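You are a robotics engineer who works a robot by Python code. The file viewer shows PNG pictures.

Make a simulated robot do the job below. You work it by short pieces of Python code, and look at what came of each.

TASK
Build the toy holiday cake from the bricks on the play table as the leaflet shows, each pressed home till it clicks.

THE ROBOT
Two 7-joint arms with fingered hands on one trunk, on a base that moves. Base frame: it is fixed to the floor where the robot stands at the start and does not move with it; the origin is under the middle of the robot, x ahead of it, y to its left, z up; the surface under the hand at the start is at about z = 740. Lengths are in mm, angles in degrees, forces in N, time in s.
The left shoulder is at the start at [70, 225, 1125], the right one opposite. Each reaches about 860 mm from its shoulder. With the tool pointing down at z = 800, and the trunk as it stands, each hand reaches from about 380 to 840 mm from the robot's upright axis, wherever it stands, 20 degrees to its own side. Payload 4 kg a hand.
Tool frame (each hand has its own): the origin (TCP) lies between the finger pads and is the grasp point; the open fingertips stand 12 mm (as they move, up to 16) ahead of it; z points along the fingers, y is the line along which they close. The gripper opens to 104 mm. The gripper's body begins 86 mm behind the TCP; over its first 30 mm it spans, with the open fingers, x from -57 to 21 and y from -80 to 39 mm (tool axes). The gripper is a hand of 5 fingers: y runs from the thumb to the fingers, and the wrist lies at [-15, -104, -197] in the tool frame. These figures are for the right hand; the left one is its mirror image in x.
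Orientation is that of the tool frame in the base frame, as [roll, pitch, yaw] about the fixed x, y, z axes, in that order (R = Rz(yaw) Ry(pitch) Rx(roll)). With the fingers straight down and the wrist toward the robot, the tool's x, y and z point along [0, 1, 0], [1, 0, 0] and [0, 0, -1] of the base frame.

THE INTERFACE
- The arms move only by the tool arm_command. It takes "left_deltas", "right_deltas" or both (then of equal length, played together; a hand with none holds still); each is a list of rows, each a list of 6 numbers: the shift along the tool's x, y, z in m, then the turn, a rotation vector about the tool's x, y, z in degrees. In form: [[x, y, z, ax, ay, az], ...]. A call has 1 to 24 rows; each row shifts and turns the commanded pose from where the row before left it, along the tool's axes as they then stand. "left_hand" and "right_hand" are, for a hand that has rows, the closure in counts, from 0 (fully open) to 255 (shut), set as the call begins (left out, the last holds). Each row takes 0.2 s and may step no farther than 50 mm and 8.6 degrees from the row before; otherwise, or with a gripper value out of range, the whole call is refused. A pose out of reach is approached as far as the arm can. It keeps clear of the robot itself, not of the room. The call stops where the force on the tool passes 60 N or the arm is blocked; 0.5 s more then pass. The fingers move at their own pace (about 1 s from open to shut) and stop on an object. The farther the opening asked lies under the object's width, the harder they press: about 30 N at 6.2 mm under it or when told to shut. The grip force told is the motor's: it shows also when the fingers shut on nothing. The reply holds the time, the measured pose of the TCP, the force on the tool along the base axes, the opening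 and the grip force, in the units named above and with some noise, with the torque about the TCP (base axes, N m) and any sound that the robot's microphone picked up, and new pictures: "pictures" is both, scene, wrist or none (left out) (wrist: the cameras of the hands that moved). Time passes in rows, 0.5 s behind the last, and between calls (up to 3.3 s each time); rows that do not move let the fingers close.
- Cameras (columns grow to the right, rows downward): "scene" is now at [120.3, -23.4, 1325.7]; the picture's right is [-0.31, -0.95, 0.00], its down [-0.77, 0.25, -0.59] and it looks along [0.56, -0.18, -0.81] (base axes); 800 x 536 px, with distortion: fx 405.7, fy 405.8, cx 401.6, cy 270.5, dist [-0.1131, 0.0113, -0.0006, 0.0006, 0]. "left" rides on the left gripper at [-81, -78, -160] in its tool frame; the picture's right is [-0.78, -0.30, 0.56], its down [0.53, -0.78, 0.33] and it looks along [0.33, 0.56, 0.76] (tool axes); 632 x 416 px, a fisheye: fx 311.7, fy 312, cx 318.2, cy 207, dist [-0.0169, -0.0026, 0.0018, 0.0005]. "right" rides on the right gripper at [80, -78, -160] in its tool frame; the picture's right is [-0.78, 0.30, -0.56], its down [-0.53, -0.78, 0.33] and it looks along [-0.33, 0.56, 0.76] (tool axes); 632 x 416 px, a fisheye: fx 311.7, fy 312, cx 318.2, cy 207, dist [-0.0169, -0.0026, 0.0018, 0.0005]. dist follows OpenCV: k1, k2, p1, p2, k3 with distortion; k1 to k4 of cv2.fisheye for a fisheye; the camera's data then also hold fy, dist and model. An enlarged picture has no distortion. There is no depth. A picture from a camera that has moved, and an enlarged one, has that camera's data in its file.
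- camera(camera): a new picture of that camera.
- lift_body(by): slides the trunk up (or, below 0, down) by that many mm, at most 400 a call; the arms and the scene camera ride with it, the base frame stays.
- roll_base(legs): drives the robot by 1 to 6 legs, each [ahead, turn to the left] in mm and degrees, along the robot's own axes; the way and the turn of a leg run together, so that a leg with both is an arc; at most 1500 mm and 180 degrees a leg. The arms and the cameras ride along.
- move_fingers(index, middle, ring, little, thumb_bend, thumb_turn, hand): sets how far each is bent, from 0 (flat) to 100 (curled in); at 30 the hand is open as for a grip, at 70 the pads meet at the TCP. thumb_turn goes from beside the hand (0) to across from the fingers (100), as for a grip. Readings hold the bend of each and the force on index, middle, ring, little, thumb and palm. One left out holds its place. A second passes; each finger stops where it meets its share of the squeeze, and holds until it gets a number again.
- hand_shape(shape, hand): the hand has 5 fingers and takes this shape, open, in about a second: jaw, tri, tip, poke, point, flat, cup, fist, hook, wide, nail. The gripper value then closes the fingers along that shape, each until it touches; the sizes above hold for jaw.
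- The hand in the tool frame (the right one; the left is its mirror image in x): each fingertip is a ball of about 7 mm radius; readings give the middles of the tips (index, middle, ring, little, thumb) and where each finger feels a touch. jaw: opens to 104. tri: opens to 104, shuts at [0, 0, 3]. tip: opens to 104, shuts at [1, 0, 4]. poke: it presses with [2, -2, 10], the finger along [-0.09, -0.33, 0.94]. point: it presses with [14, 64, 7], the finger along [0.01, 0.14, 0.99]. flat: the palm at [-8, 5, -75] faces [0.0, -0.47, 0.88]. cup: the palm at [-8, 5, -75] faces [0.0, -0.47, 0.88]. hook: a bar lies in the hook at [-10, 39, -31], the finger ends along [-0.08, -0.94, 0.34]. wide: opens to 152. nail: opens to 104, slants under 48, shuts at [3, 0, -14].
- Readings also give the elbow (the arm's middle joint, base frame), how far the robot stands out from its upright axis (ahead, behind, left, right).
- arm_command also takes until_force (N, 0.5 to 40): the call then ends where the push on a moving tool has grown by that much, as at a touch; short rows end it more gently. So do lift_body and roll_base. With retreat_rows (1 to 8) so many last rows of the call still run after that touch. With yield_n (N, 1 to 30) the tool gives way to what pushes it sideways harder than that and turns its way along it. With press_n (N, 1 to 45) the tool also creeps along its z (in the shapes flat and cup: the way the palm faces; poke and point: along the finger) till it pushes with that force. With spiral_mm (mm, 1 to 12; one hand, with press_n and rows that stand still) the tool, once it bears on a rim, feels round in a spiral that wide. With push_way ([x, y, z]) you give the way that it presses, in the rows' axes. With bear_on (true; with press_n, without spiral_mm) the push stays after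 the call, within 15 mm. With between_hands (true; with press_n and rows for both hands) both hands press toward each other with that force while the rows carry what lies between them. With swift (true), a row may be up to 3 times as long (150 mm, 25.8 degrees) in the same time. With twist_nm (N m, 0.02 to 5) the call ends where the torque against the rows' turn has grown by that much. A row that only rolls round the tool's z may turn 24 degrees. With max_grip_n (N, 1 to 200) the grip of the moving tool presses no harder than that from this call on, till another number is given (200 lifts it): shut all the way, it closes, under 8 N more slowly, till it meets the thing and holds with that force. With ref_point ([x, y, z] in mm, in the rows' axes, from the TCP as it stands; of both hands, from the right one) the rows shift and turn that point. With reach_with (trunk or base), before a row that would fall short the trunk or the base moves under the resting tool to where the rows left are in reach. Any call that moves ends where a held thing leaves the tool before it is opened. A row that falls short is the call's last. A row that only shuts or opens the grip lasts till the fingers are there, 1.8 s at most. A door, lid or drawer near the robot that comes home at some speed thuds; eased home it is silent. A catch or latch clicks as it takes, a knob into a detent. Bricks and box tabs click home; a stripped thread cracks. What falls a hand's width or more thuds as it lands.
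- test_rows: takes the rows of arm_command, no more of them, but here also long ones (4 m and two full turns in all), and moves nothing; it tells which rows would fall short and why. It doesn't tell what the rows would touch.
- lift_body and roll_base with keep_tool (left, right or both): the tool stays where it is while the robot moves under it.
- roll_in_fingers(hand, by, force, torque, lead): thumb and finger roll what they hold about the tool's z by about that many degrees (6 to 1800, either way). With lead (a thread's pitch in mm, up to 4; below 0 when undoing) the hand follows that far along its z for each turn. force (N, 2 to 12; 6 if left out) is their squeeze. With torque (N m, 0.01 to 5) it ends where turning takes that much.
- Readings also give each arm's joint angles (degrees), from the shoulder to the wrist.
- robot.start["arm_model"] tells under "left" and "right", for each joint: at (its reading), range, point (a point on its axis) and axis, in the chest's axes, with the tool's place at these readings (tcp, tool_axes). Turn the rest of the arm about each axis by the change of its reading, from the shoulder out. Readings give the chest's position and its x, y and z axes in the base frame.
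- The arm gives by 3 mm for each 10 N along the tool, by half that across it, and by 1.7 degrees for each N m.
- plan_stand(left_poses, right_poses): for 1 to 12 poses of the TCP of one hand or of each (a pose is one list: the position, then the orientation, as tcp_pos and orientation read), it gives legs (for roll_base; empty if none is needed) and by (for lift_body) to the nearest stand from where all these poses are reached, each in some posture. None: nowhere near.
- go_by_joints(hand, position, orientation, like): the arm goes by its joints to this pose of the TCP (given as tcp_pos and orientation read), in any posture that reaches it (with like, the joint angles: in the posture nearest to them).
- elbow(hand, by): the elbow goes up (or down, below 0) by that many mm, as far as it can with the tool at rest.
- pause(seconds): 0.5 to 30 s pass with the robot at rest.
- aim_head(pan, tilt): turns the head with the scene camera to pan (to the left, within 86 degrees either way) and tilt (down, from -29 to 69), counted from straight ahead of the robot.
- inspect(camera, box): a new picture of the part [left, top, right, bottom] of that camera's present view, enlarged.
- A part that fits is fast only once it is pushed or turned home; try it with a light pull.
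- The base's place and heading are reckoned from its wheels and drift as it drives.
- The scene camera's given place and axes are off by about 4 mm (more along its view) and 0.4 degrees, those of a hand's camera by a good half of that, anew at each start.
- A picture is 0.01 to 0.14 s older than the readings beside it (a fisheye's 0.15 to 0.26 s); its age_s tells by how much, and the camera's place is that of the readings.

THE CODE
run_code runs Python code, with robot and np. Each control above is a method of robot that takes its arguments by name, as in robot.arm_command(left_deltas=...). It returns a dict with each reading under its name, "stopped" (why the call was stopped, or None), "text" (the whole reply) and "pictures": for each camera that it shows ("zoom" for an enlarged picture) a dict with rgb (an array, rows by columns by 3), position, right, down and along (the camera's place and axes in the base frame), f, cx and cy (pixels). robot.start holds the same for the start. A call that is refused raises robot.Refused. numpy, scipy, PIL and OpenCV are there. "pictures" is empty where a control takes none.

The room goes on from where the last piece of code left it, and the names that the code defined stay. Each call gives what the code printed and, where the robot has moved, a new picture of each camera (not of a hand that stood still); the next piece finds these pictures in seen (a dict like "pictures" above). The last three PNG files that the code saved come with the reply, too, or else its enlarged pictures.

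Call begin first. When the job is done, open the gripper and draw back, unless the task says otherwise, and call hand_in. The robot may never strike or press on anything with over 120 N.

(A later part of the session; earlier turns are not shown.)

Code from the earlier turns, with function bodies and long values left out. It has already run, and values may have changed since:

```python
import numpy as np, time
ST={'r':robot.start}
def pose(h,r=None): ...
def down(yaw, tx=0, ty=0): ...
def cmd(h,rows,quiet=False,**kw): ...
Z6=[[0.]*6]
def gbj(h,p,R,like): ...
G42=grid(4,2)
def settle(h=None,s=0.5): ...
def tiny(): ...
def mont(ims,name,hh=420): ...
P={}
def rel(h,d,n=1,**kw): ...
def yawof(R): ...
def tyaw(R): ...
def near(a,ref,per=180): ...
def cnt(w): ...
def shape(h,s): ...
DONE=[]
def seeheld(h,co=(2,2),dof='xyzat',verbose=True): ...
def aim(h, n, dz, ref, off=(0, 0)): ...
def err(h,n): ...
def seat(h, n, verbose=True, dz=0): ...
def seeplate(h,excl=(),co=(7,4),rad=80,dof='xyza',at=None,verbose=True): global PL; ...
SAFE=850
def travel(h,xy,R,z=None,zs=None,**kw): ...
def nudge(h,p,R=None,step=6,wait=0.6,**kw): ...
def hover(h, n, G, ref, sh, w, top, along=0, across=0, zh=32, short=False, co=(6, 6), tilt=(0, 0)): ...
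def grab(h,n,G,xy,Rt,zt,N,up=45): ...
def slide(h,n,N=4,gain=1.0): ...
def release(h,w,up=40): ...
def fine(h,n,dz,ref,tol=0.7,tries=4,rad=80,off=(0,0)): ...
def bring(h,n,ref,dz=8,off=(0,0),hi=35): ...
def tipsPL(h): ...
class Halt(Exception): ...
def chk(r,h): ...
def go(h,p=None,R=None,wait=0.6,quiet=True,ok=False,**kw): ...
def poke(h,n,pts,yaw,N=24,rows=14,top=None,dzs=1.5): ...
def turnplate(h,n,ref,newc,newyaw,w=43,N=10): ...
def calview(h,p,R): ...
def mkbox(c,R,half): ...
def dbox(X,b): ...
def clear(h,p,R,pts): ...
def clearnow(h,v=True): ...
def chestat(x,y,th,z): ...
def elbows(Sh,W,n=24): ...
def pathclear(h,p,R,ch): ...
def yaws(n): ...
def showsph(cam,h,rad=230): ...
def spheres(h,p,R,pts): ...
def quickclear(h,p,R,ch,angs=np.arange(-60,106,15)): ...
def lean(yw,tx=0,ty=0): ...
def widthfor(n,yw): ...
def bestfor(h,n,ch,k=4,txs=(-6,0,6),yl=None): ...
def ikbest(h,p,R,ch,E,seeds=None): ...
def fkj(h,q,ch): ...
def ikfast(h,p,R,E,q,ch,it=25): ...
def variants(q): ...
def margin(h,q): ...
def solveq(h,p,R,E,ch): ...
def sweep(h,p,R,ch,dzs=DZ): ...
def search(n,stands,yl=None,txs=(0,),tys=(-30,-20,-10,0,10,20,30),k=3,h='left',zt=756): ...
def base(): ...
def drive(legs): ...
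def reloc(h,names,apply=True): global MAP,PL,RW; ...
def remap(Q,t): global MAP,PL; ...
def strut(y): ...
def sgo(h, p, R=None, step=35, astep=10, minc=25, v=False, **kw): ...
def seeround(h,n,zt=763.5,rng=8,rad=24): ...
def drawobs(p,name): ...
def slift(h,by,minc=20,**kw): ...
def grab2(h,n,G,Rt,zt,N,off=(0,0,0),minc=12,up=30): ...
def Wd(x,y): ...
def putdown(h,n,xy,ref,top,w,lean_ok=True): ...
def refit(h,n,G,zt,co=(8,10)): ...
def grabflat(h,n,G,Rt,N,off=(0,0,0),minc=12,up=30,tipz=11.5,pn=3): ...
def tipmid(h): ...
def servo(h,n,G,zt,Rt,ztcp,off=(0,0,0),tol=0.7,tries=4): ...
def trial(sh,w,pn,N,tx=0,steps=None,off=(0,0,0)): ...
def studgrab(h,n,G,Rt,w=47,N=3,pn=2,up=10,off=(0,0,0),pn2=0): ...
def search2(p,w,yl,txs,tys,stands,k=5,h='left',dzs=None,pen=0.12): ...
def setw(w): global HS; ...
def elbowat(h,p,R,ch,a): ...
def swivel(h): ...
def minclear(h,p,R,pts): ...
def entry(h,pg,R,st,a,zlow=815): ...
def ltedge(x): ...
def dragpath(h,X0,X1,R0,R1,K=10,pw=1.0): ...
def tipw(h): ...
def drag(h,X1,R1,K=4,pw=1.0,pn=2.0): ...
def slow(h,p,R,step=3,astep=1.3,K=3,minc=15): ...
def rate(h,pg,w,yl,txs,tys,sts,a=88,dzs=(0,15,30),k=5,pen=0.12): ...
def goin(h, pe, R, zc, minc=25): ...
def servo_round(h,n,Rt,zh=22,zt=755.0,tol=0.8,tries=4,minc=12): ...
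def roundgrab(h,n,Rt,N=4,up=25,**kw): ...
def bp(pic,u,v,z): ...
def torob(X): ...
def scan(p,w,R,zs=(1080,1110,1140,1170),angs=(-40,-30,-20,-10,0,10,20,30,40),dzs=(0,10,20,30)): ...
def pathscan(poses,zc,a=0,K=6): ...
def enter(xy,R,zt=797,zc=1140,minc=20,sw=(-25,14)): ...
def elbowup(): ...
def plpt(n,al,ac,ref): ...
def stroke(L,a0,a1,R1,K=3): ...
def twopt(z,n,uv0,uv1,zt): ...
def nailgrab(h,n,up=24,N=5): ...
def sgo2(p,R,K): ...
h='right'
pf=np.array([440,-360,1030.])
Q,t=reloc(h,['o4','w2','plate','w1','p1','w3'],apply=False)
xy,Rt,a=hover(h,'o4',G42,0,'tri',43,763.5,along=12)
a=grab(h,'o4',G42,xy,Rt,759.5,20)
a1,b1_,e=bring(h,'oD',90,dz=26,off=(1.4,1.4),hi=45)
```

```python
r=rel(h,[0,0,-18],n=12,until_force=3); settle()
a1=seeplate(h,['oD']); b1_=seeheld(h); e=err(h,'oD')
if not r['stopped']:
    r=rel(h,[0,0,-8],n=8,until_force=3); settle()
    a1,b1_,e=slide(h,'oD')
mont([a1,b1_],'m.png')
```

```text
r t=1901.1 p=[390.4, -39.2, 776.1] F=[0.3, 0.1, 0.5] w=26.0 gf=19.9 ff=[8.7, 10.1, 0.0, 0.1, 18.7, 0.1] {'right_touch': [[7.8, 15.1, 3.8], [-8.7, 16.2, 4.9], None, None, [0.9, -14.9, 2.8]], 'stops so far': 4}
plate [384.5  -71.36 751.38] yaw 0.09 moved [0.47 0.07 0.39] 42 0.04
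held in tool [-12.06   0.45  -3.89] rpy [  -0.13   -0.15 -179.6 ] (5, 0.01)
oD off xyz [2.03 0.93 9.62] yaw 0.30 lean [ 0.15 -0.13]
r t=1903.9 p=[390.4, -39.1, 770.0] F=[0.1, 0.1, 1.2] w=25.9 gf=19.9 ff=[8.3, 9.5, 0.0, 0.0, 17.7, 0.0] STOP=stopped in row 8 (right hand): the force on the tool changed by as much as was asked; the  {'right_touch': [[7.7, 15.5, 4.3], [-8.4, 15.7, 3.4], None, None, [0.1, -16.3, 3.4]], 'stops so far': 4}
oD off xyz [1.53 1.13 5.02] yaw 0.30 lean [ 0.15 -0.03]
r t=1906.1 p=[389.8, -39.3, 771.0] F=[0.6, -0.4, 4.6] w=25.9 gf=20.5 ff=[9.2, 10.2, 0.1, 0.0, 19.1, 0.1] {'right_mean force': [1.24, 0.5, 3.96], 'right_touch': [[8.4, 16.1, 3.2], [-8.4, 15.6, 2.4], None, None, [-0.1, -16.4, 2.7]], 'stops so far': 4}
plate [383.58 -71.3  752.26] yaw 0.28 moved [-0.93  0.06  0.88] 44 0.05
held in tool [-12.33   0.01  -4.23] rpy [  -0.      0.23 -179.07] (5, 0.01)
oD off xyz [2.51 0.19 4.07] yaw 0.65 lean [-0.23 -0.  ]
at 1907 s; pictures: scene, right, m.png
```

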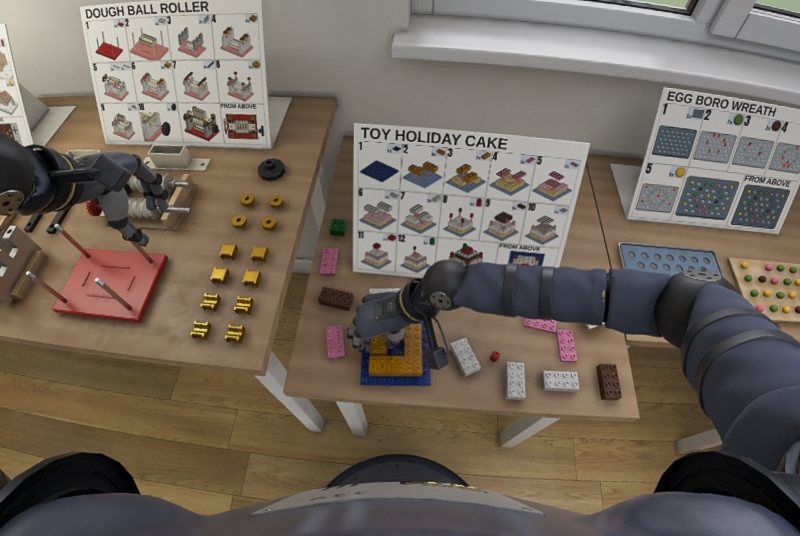

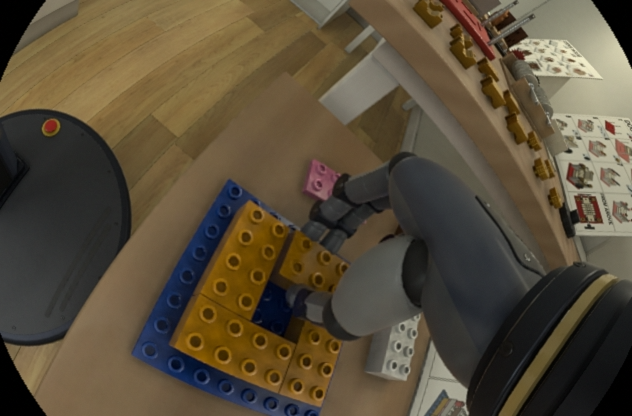

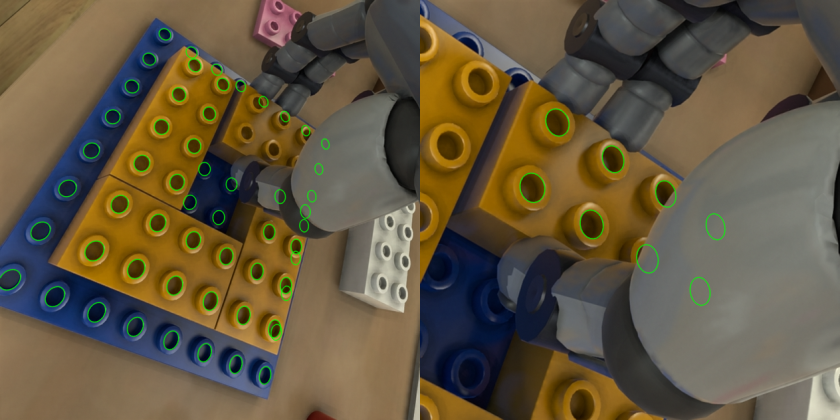

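```python
a1,b1_,e=slide(h,'oD',N=3,gain=1.1)
if np.hypot(e[0],e[1])>0.7: a1,b1_,e=slide(h,'oD',N=3,gain=1.2)
mont([a1,b1_],'m.png')
```

```text
oD off xyz [2.51 0.19 4.07] yaw 0.65 lean [-0.23 -0.  ]
r t=1908.4 p=[387.0, -40.3, 768.5] F=[0.6, 0.2, 2.4] w=26.0 gf=19.9 ff=[8.6, 9.8, 0.1, 0.1, 18.8, 0.1] {'right_mean force': [1.52, -0.24, 2.9], 'right_touch': [[7.3, 15.8, 3.4], [-8.5, 16.4, 2.4], None, None, [0.0, -15.6, 3.2]], 'stops so far': 4}
plate [383.44 -72.28 750.52] yaw 0.38 moved [-0.14 -0.97 -1.75] 41 0.05
held in tool [-12.23  -0.17  -4.22] rpy [  -0.44    0.84 -179.69] (5, 0.01)
oD off xyz [-0.09 -0.14  3.27] yaw -0.07 lean [-0.84 -0.44]
at 1909 s; pictures: scene, m.png
```

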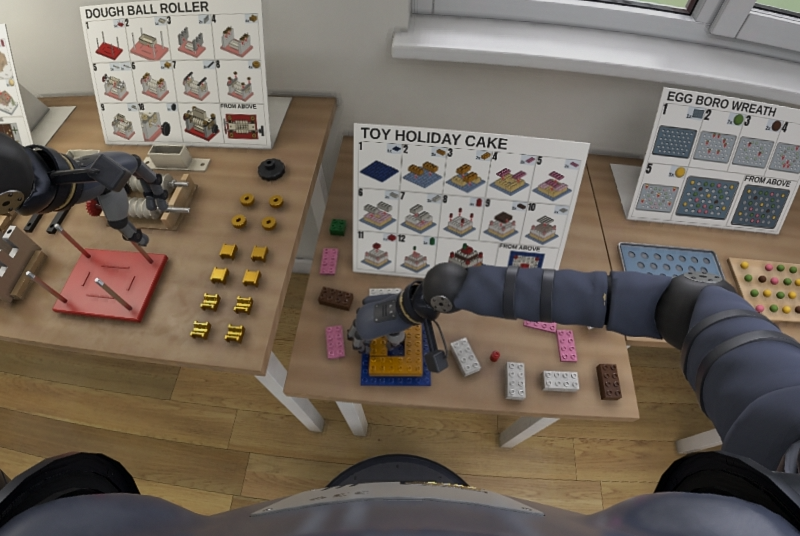

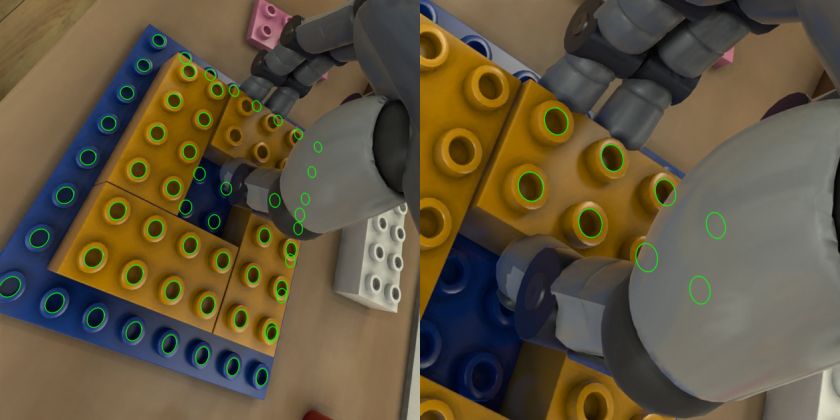

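```python
r=cmd(h,Z6*10,press_n=22); settle(); a1=seeplate(h,['oD']); b1_=seeheld(h); e=err(h,'oD'); mont([a1,b1_],'m.png')
```

```text
r t=1911.1 p=[386.2, -39.6, 764.9] F=[-1.5, -4.5, 22.2] w=27.6 gf=20.0 ff=[8.4, 10.4, 0.0, 0.0, 23.7, 0.0] {'right_mean force': [-1.35, -4.06, 18.39], 'right_touch': [[7.7, 14.9, 2.5], [-7.8, 15.7, 3.2], None, None, [0.2, -17.0, 3.4]], 'stops so far': 4}
plate [382.81 -72.4  750.93] yaw 0.40 moved [-0.63 -0.12  0.41] 42 0.04
held in tool [-12.09  -0.9   -6.43] rpy [  -0.55    1.95 -179.6 ] (5, 0.01)
oD off xyz [-0.47 -0.11  1.52] yaw 0.01 lean [-1.95 -0.55]
at 1912 s; pictures: scene, right, m.png
```

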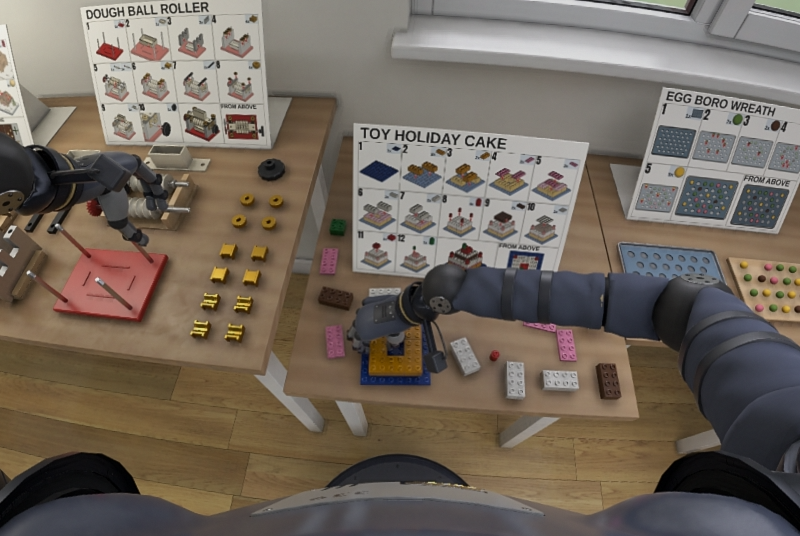

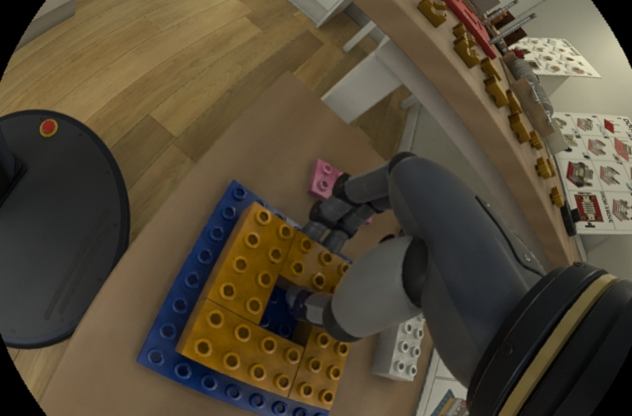

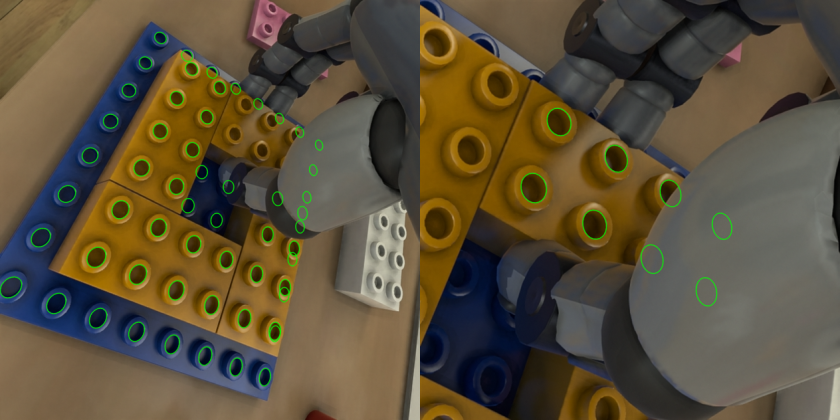

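```python
chk(rel(h,[0,0,2],n=2,quiet=True),h); release(h,39,up=45)
print(poke(h,'oD',[(16,0)],45,N=24,top=-4.4+7)); 
go(h,pose(h)[0]+[15,-25,15],None); a=seat(h,'oD'); mont([a],'m.png')
```

```text
index [30.48 32.18 23.68] thumb [18.97 20.88 64.6 ]
r t=1927.6 p=[417.7, -40.8, 775.0] F=[-3.8, -5.5, 24.2] w=0.2 gf=0.0 ff=[24.3, 0.0, 0.0, 0.0, 0.1, 0.1] {'right_mean force': [-1.76, -4.31, 21.39], 'right_touch': [[1.5, 2.7, 9.8], None, None, None, None], 'stops so far': 4}
[None]
oD seat [0.48 0.46 0.62] yaw -0.06 lean [1.03 1.1 ] (8, 0.03) (29, 0.04)
at 1932 s; pictures: scene, right, m.png
```

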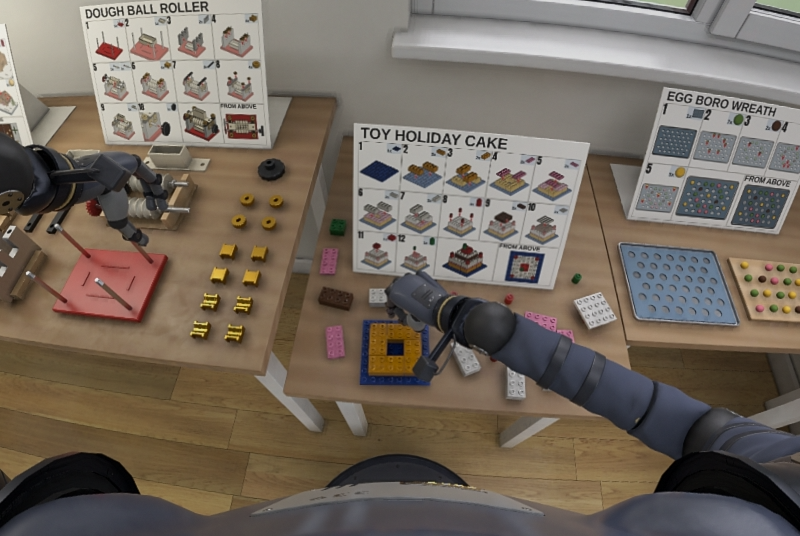

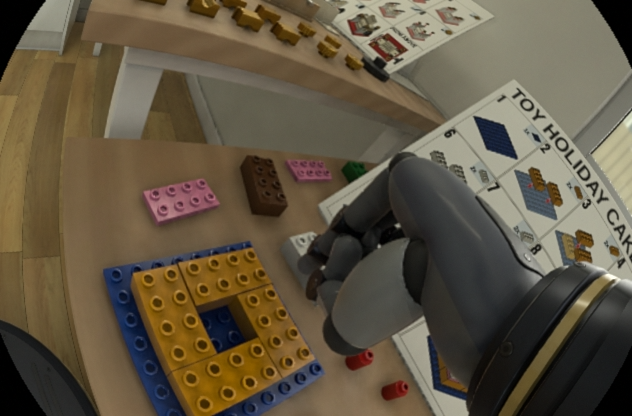

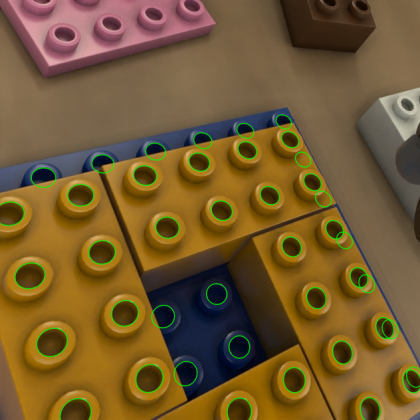

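```python
print(poke(h,'oD',[(0,0)],45,N=28,top=-4.4+7)); 
go(h,pose(h)[0]+[25,-25,15],None); a=seat(h,'oD'); mont([a],'m.png')
```

```text
index [18.17 32.81 21.78] thumb [ 4.45 19.42 61.62]
r t=1939.2 p=[400.6, -40.1, 773.3] F=[-3.7, -6.4, 28.0] w=0.2 gf=0.1 ff=[28.1, 0.1, 0.1, 0.0, 0.1, 0.1] {'right_mean force': [-2.05, -4.05, 24.65], 'right_touch': [[0.5, 3.0, 9.2], None, None, None, None], 'heard': 'click', 'stops so far': 4}
['click']
oD seat [ 4.24  2.93 -2.96] yaw -2.03 lean [-2.01  1.38] (8, 0.03) (3, 0.12)
at 1943 s; pictures: scene, m.png
```

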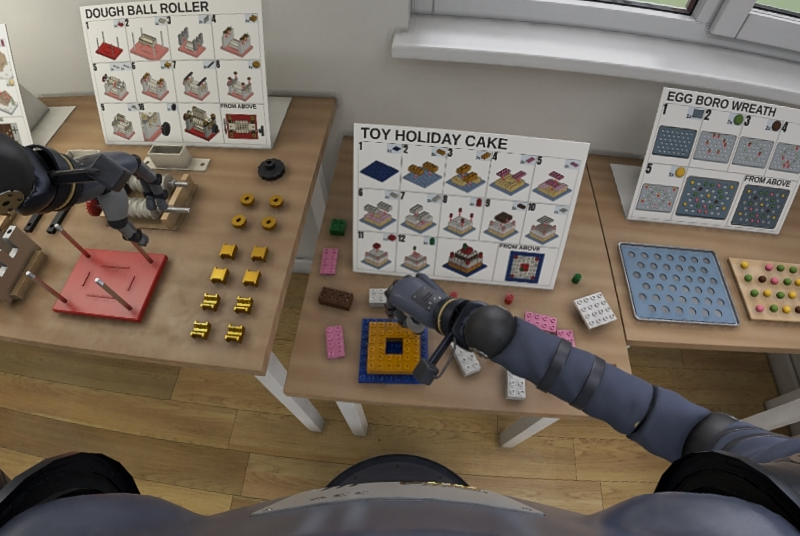

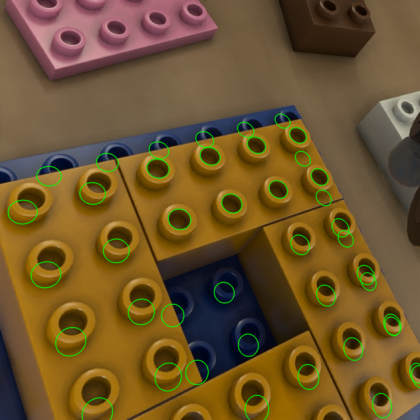

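```python
def check(h,n,**kw):
    seeplate(h,[n] if n not in DONE else []); return seat(h,n,**kw)
a=check(h,'oD'); DONE.append('oD'); mont([a],'m.png')
```

```text
plate [387.34 -68.17 751.01] yaw -0.31 moved [ 3.84  2.79 -0.34] 52 0.05
oD seat [ 0.14  0.16 -0.29] yaw -0.00 lean [-0.04  0.22] (8, 0.03) (30, 0.04)
at 1943 s; pictures: m.png
```

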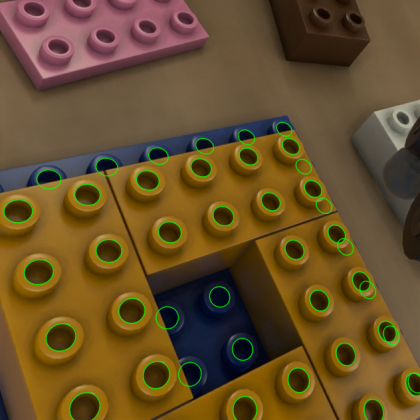

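```python
def nailhover(h,n,ref,off=(0,0,0)):
    c,R=P[n]; Rt=down(near(yawof(R)+90,ref,180)); setw(43)
    pm,Rm=pose(h)
    if pm[2]<815: go(h,[pm[0],pm[1],830],Rm,step=20,wait=0)
    if ST['r'][h+'_shape']!='nail': shape(h,'nail')
    cmd(h,Z6,grip=cnt(43),quiet=True,max_grip_n=20)
    travel(h,c[:2],Rt,790); clearnow(h)
    refit(h,n,G42,750.7,co=(7,6)); Rt=down(near(yawof(P[n][1])+90,ref,180))
    go(h,np.r_[P[n][0][:2],768],Rt,step=10,until_force=4)
    a=servo(h,n,G42,750.7,Rt,752,off=off); clearnow(h); return a
a=nailhover(h,'p2',90); print(ST['r'][h+'_fingertips']); mont([a],'m.png')
```

```text
clear [('ltable', 32, 3), ('lstuff', 76, 3), ('board', 145, 1)] q [50.0, 9.4, -87.1, 77.1, 74.6, -46.7, -38.9] elbow [325.8, -335.3, 1063.9]
fit [403.28  45.07 749.98] [0.   0.   9.71] {'n': 172, 'studs': 7, 'mad': 0.01, 'r': 2.91, 'sc': 0.44}
fit [401.82  45.   750.32] [0.   0.   9.67] {'n': 188, 'studs': 8, 'mad': 0.03, 'r': 2.89, 'sc': 0.49}
  servo [  1.56   0.72 -15.68]
fit [401.44  45.18 751.13] [0.  0.  9.6] {'n': 196, 'studs': 8, 'mad': 0.03, 'r': 2.88, 'sc': 0.5}
  servo [-0.23  0.4  -0.27]
clear [('ltable', 38, 7), ('lstuff', 79, 7), ('board', 128, 11)] q [46.8, 7.3, -87.1, 69.9, 76.2, -44.1, -45.3] elbow [313.3, -323.6, 1050.4]
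[[1.3, 27.6, -14.4], [-9.8, -3.8, -47.1], [-25.3, -7.7, -54.5], [-36.5, -7.9, -61.8], [1.9, -28.1, -14.9]]
at 1955 s; pictures: scene, right, m.png
```

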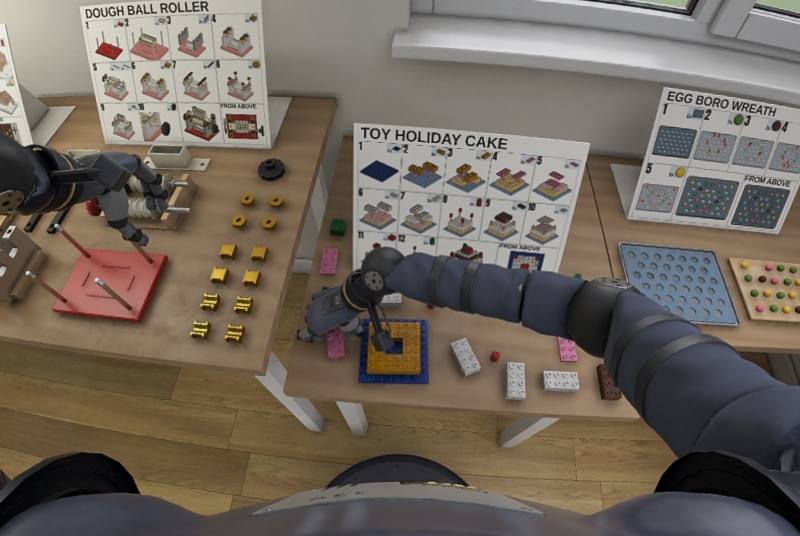

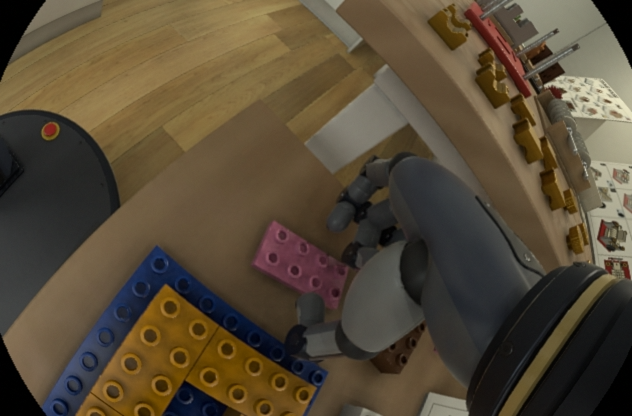

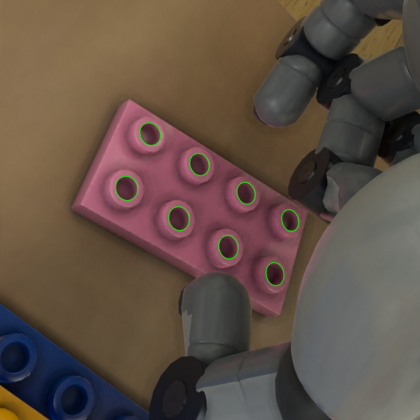

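```python
a=nailgrab(h,'p2',up=24)
def platebring(h,n,ref,off=(0,0),dz=9,hi=22):
    p,R=aim(h,n,hi,ref,off); pm,Rm=pose(h); zs=max(p[2]+8,pm[2])
    go(h,[pm[0],pm[1],zs],Rm,step=10,wait=0); go(h,[p[0],p[1],zs],R,step=14,astep=4,wait=0); go(h,p,R,step=8)
    return fine(h,n,dz,ref,off=off)
a1,b1_,e=platebring(h,'pL',90); tipsPL(h); mont([a,a1,b1_],'m.png')
```

```text
r t=1959.8 p=[401.6, 45.7, 735.6] F=[0.4, 2.3, 4.9] w=43.1 gf=0.1 ff=[0.0, 0.1, 0.0, 0.1, 4.6, 0.0] {'right_mean force': [0.07, 0.86, 1.99], 'right_touch': [None, None, None, None, [0.4, -53.9, -13.1]], 'stops so far': 4}
r t=1963.0 p=[402.3, 45.2, 735.4] F=[1.7, -0.7, 2.7] w=25.3 gf=5.0 ff=[6.7, 0.0, 0.0, 0.0, 7.7, 0.0] {'right_mean force': [0.66, -0.91, 3.46], 'right_touch': [[0.6, 14.9, -8.2], None, None, None, [0.2, -17.3, -7.6]], 'stops so far': 4}
[2.9, 20.1, -13.4] [1.9, -22.1, -14.6]
clear [('ltable', 38, 7), ('lstuff', 83, 8), ('board', 122, 11)] q [45.9, 6.3, -88.0, 66.6, 77.8, -42.2, -48.3] elbow [311.8, -317.0, 1045.6]
r t=1965.9 p=[400.6, 44.8, 758.3] F=[-0.3, 0.0, -0.6] w=25.6 gf=4.9 ff=[6.7, 0.0, 0.1, 0.0, 6.6, 0.0] {'right_mean force': [-0.01, 0.02, -0.01], 'right_touch': [[-1.9, 15.5, -7.3], None, None, None, [-1.9, -17.3, -7.3]], 'stops so far': 4}
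held in tool [  2.32  -0.73 -14.16] rpy [-1.15 -8.47  9.73] (6, 0.02)
plate z 772.4593348712782
plate [386.66 -68.15 752.06] yaw -0.42 moved [-0.68  0.02  1.05] 33 0.05
pL off xyz [ 1.61 -0.3  20.98] yaw 2.66 lean [-1.32 -1.83]
pL off xyz [-0.26  0.36  8.55] yaw -2.53 lean [ 0.08 -1.11]
pL off xyz [-0.67  0.83  8.86] yaw 0.29 lean [-0.92  2.45]
pL off xyz [ 0.09 -0.18  8.29] yaw 0.26 lean [-0.27  0.58]
index [-16.35  52.88  33.79] thumb [-15.62   9.97  34.69]
at 1974 s; pictures: scene, right, m.png
```

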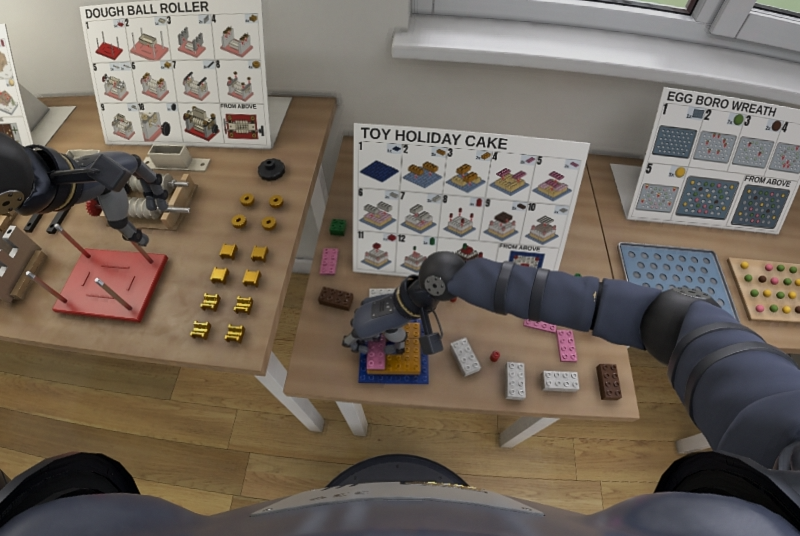

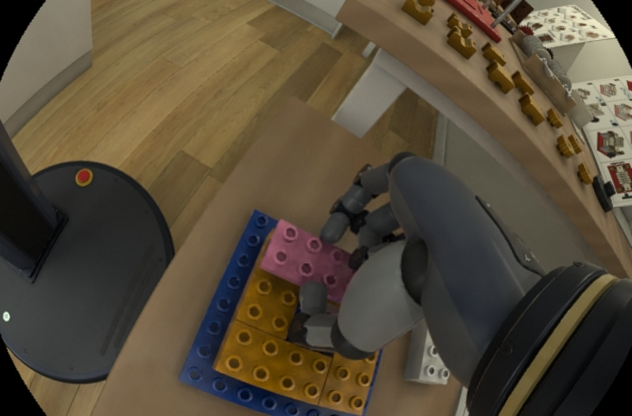

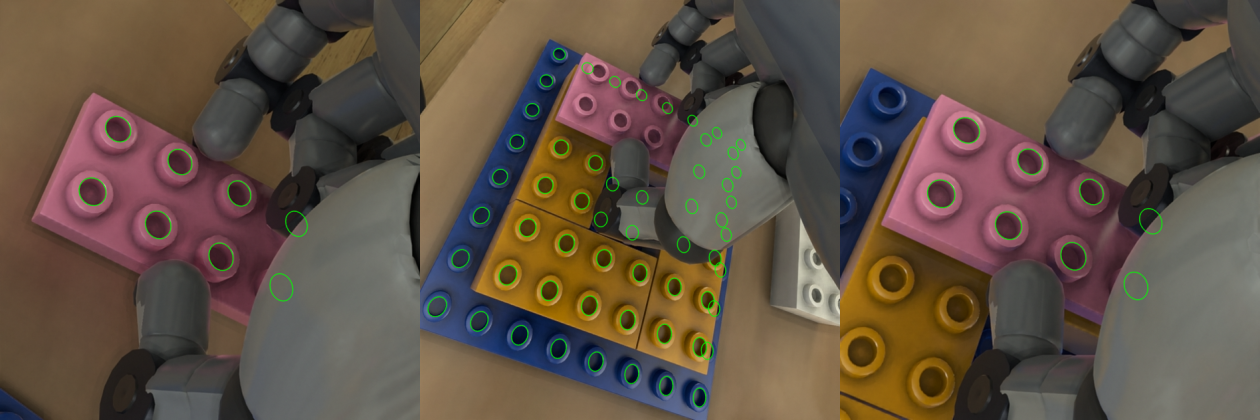

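```python
r=rel(h,[0,0,-7],n=10,until_force=1.5); settle()
a1=seeplate(h,['pL']); b1_=seeheld(h); e=err(h,'pL'); mont([a1,b1_],'m.png')
```

```text
r t=1976.6 p=[371.6, -34.9, 767.6] F=[-0.5, 0.2, 0.0] w=24.2 gf=4.4 ff=[5.5, 0.0, 0.0, 0.0, 5.2, 0.0] STOP=stopped in row 10 (right hand): the force on the tool changed by as much as was asked; the {'right_touch': [[-1.7, 14.6, -7.1], None, None, None, [-1.8, -17.1, -7.0]], 'stops so far': 4}
plate [388.22 -67.88 752.31] yaw 0.00 moved [1.67 0.86 1.17] 34 0.07
held in tool [  1.8   -0.65 -13.27] rpy [-0.66  0.11  0.04] (6, 0.01)
pL off xyz [0.12 0.32 3.07] yaw 0.03 lean [0.11 0.66]
at 1977 s; pictures: scene, right, m.png
```

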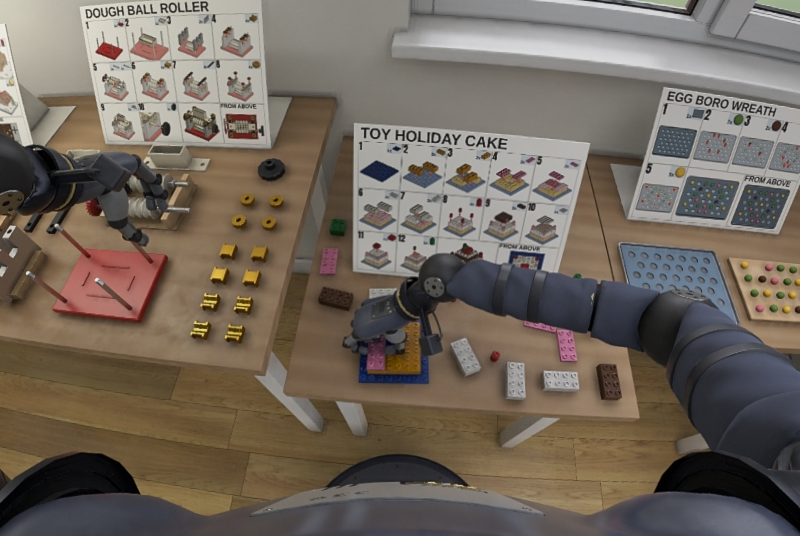

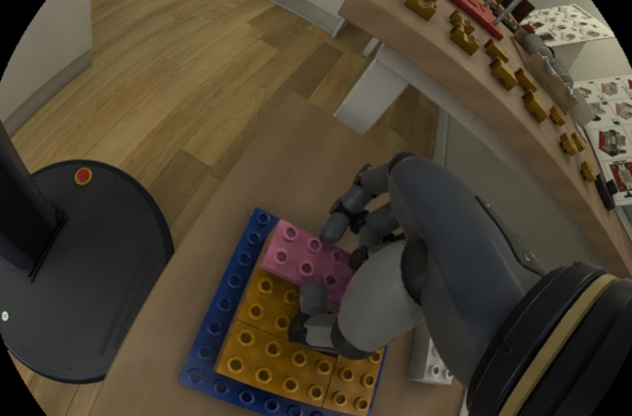

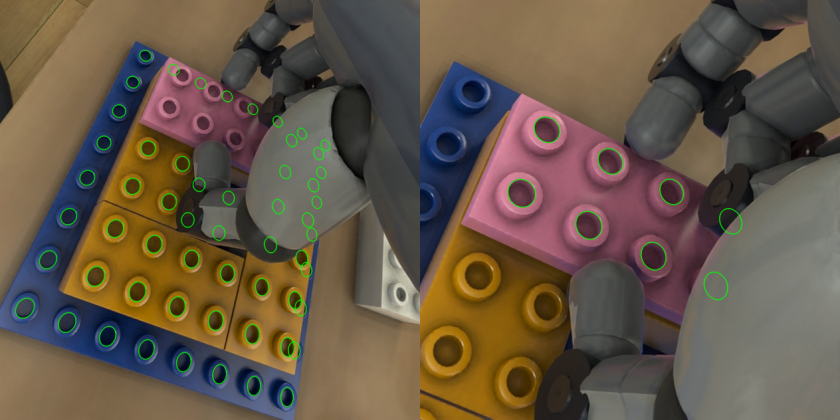

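```python
release(h,40,up=50); a0=check(h,'pL',dz=3)
print(poke(h,'pL',[(0,0)],45,N=28)); 
go(h,pose(h)[0]+[30,-20,15],None); a=check(h,'pL'); mont([a0,a],'m.png')
```

```text
plate [387.48 -69.16 750.32] yaw -0.05 moved [-0.74 -1.28 -1.99] 39 0.05
pL seat [0.11 0.13 3.4 ] yaw 0.04 lean [0.1  0.16] (7, 0.03) (17, 0.04)
index [-15.45  32.6   30.99] thumb [-28.95  20.38  71.94]
r t=1991.6 p=[371.9, -36.8, 780.5] F=[-2.7, -8.0, 28.9] w=0.0 gf=0.1 ff=[33.2, 0.1, 0.0, 0.1, 0.0, 0.1] {'right_mean force': [-2.15, -5.83, 24.46], 'right_touch': [[0.3, 3.2, 8.7], None, None, None, None], 'heard': 'click', 'stops so far': 4}
['click']
plate [388.32 -66.94 752.  ] yaw 0.15 moved [0.63 1.43 1.7 ] 42 0.05
pL seat [ 0.08  0.1  -0.01] yaw 0.07 lean [0.07 0.25] (8, 0.03) (28, 0.04)
at 1996 s; pictures: scene, right, m.png
```

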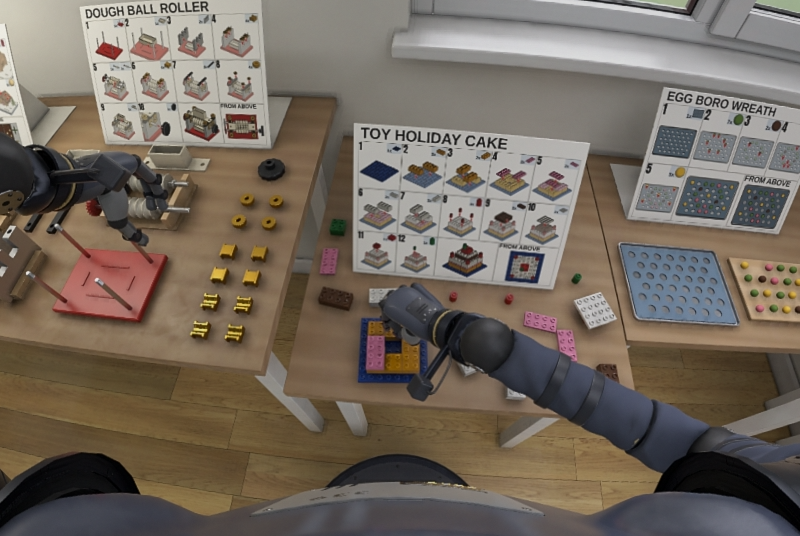

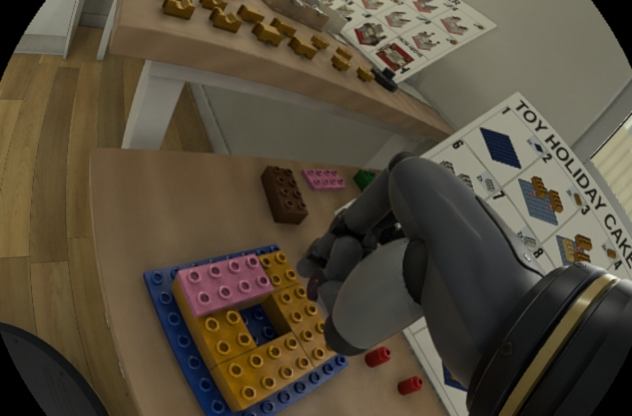

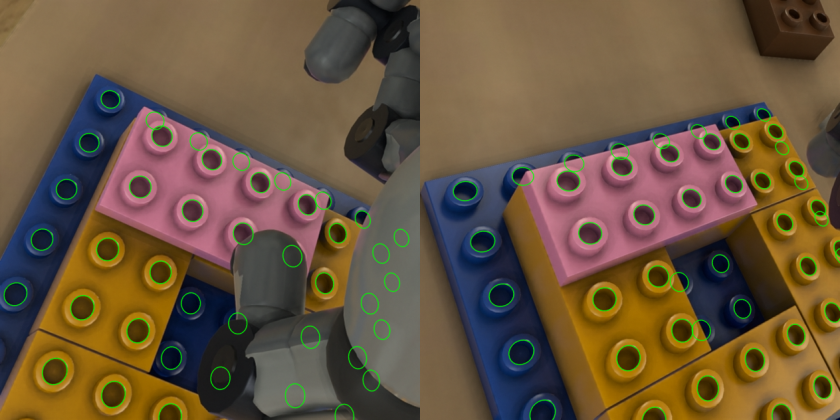

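```python
DONE.append('pL')
a=nailhover(h,'p4',90); mont([a],'m.png')
```

```text
!! off target [-4.77  1.97 -3.5 ] 0.5
r t=2002.2 p=[394.5, -398.7, 846.5] F=[-0.6, 0.1, -0.1] w=42.0 gf=0.0 ff=[0.0, 0.1, 0.0, 0.0, 0.1, 0.0] {'stops so far': 4}
clear [('board', 104, 11), ('stR', 146, 8), ('egg', 267, 19)] q [42.7, 66.8, -80.4, 87.6, 117.2, -46.9, -91.8] elbow [181.6, -600.8, 1167.7]
fit [ 398.99 -400.99  751.98] [ 0.    0.   -2.16] {'n': 172, 'studs': 7, 'mad': 0.02, 'r': 2.9, 'sc': 0.47}
fit [ 397.83 -402.25  750.96] [ 0.    0.   -2.07] {'n': 190, 'studs': 8, 'mad': 0.02, 'r': 2.9, 'sc': 0.5}
  servo [  1.2    0.29 -15.34]
fit [ 398.19 -402.41  752.38] [ 0.    0.   -2.29] {'n': 196, 'studs': 8, 'mad': 0.03, 'r': 2.9, 'sc': 0.5}
  servo [-0.05 -0.17  0.88]
clear [('board', 88, 11), ('stR', 161, 8), ('egg', 269, 19)] q [38.3, 62.4, -79.1, 80.6, 120.0, -45.9, -98.2] elbow [185.6, -585.6, 1145.0]
at 2007 s; pictures: scene, right, m.png
```

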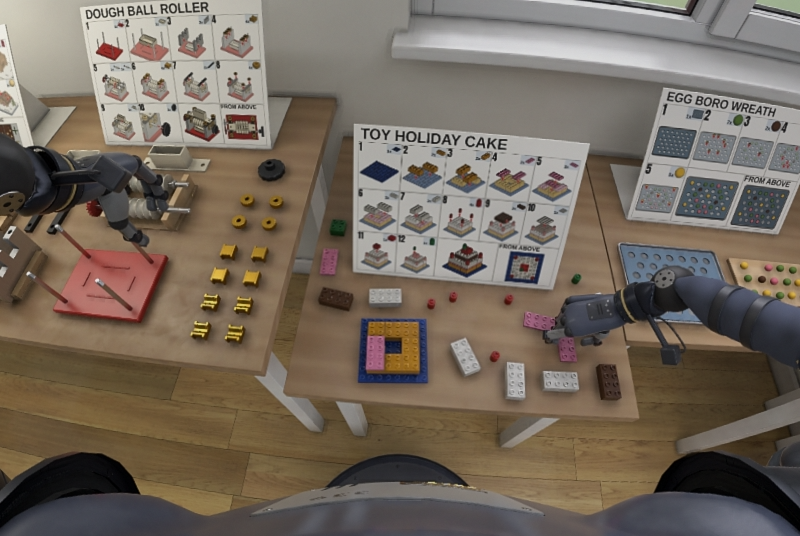

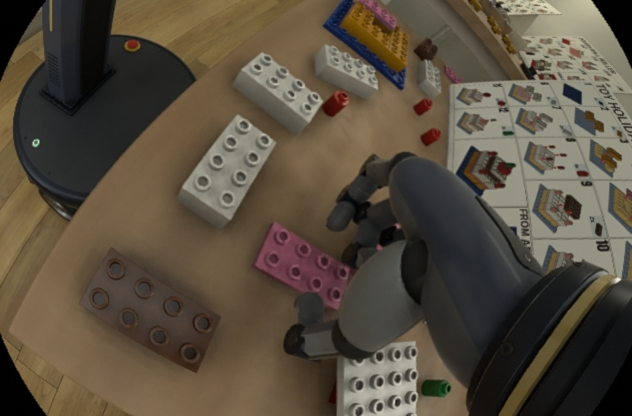

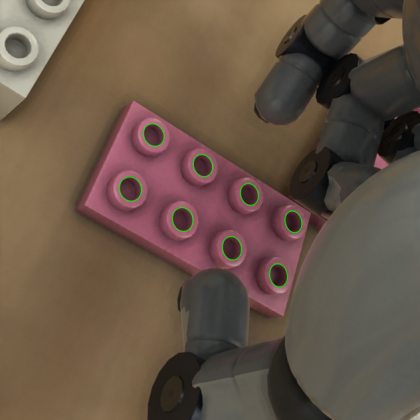

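```python
pm,Rm=pose(h); chk(rel(h,Rm@[2.5,0,0],n=2,quiet=True),h)
a=nailgrab(h,'p4',up=36)
a1,b1_,e=platebring(h,'pR',90); tipsPL(h); mont([a,a1,b1_],'m.png')
```

```text
r t=2012.8 p=[397.1, -399.5, 733.7] F=[-1.3, 1.4, 3.4] w=43.2 gf=0.1 ff=[2.1, 0.1, 0.1, 0.0, 1.0, 0.1] {'right_mean force': [-0.38, -0.12, 1.18], 'right_touch': [[5.1, 24.9, -5.6], None, None, None, [-1.9, -24.0, -6.6]], 'stops so far': 4}
r t=2015.0 p=[397.3, -400.9, 733.8] F=[-0.4, -1.4, 3.5] w=27.2 gf=4.7 ff=[8.3, 0.0, 0.1, 0.0, 6.8, 0.0] {'right_mean force': [-0.04, -0.38, 3.25], 'right_touch': [[1.4, 14.6, -10.0], None, None, None, [-0.7, -17.2, -10.2]], 'stops so far': 4}
[2.2, 19.3, -14.4] [2.3, -23.2, -14.8]
clear [('board', 80, 11), ('stR', 168, 8), ('egg', 271, 19)] q [36.4, 60.3, -78.4, 77.4, 120.5, -45.5, -100.6] elbow [184.9, -577.5, 1133.9]
r t=2018.0 p=[397.4, -401.5, 767.5] F=[0.1, -0.8, 0.2] w=26.5 gf=5.0 ff=[4.8, 0.0, 0.1, 0.1, 4.7, 0.1] {'right_mean force': [-0.08, 0.17, -0.13], 'right_touch': [[-0.5, 15.6, -9.8], None, None, None, [-0.2, -15.7, -10.4]], 'stops so far': 4}
held in tool [ -0.09  -0.52 -17.12] rpy [-0.68 -4.46 -2.  ] (6, 0.02)
plate z 784.6183761335013
plate [388.92 -66.93 751.35] yaw 0.27 moved [ 0.6   0.01 -0.65] 32 0.06
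pR off xyz [-1.02 -1.36 21.53] yaw 1.52 lean [-4.38 -4.78]
pR off xyz [-0.16  0.39  9.45] yaw 0.23 lean [-0.27 -0.03]
index [ 14.21 -10.93  31.36] thumb [ 14.31 -52.52  34.87]
at 2027 s; pictures: scene, right, m.png
```

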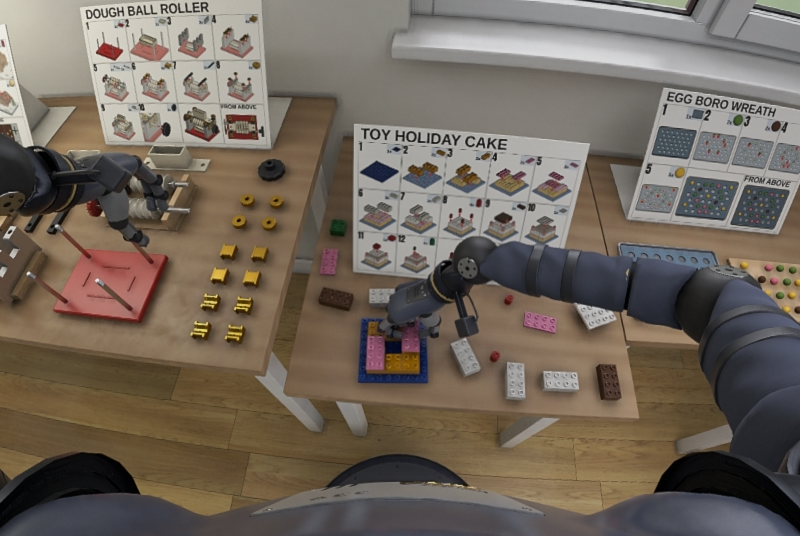

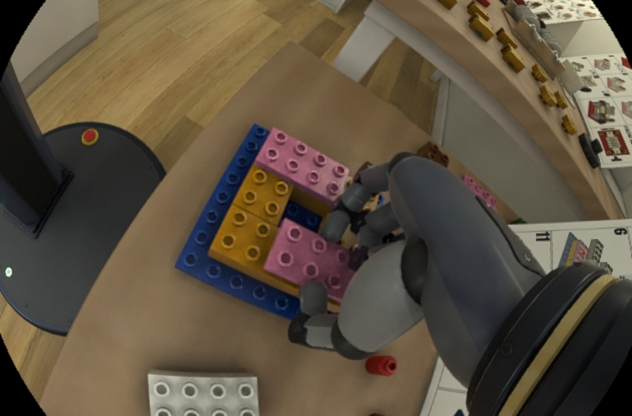

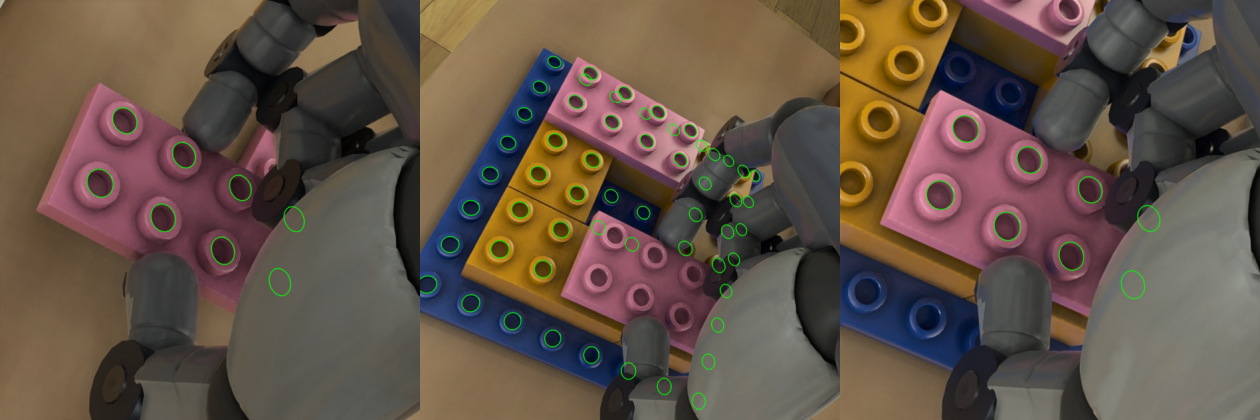

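```python
r=rel(h,[0,0,-8],n=11,until_force=1.5); settle()
a1=seeplate(h,['pR']); b1_=seeheld(h); e=err(h,'pR'); mont([a1,b1_],'m.png')
```

```text
r t=2029.2 p=[400.5, -99.8, 764.3] F=[-0.6, 0.0, 1.5] w=27.0 gf=5.2 ff=[5.2, 0.1, 0.2, 0.0, 5.4, 0.0] STOP=stopped in row 9 (right hand): the force on the tool changed by as much as was asked; the  {'right_touch': [[0.3, 14.6, -10.2], None, None, None, [-0.8, -16.8, -7.9]], 'stops so far': 4}
plate [387.83 -68.59 751.  ] yaw 0.35 moved [-1.07 -1.71 -0.42] 35 0.05
held in tool [  1.03  -0.94 -16.5 ] rpy [-1.1  -0.18 -1.63] (6, 0.01)
pR off xyz [-2.01  0.52  4.19] yaw -1.98 lean [-0.14  1.11]
at 2030 s; pictures: scene, right, m.png
```

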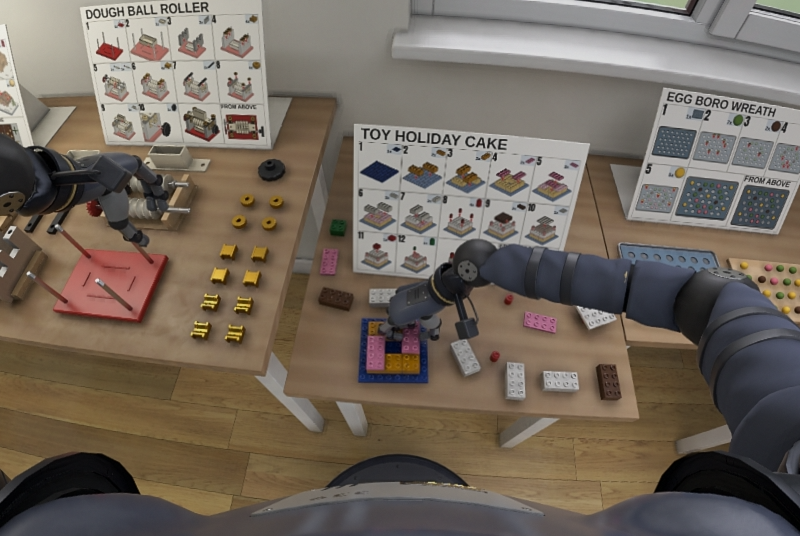

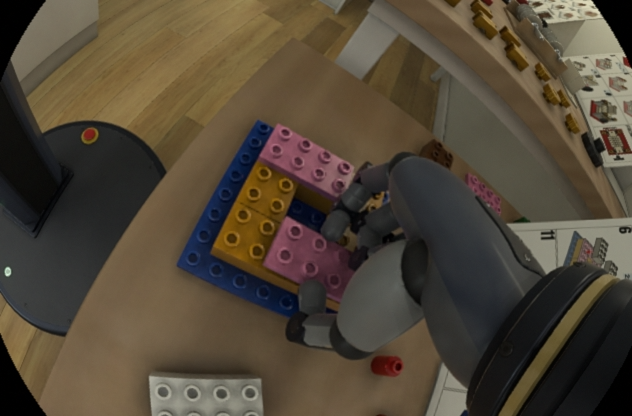

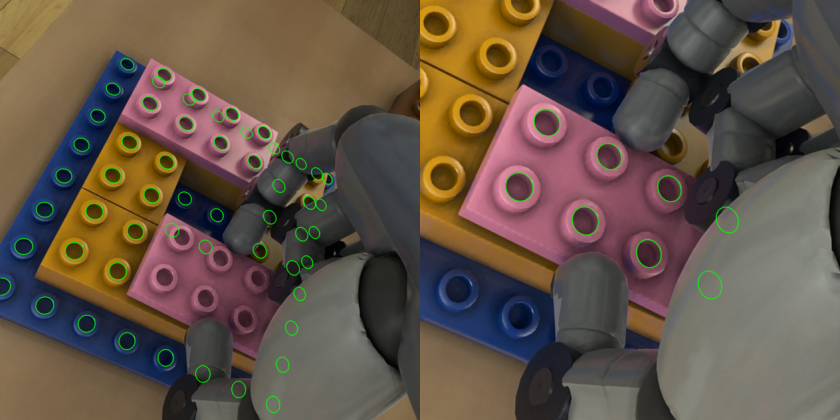

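```python
def lslide(h,n,gain=1.0,N=1.5,tries=3):
    for k in range(tries):
        a1,b1_,e=slide(h,n,N=N,gain=gain)
        if np.hypot(e[0],e[1])<0.6 and abs(e[3])<0.8: break
    return a1,b1_,e
a1,b1_,e=lslide(h,'pR'); mont([a1,b1_],'m.png')
```

```text
pR off xyz [-2.01  0.52  4.19] yaw -1.98 lean [-0.14  1.11]
r t=2031.6 p=[404.4, -99.9, 763.1] F=[0.3, -0.1, 1.0] w=26.8 gf=4.7 ff=[4.9, 0.0, 0.1, 0.0, 5.1, 0.0] {'right_mean force': [-0.43, 0.07, 1.17], 'right_touch': [[0.1, 14.8, -9.1], None, None, None, [-0.9, -15.2, -9.0]], 'stops so far': 4}
plate [390.01 -68.12 750.31] yaw 0.37 moved [ 2.18  0.46 -0.69] 32 0.05
held in tool [  0.61  -1.03 -16.36] rpy [-0.06  0.19  0.32] (6, 0.01)
pR off xyz [0.06 0.03 3.49] yaw -0.05 lean [0.19 0.06]
at 2032 s; pictures: scene, m.png
```

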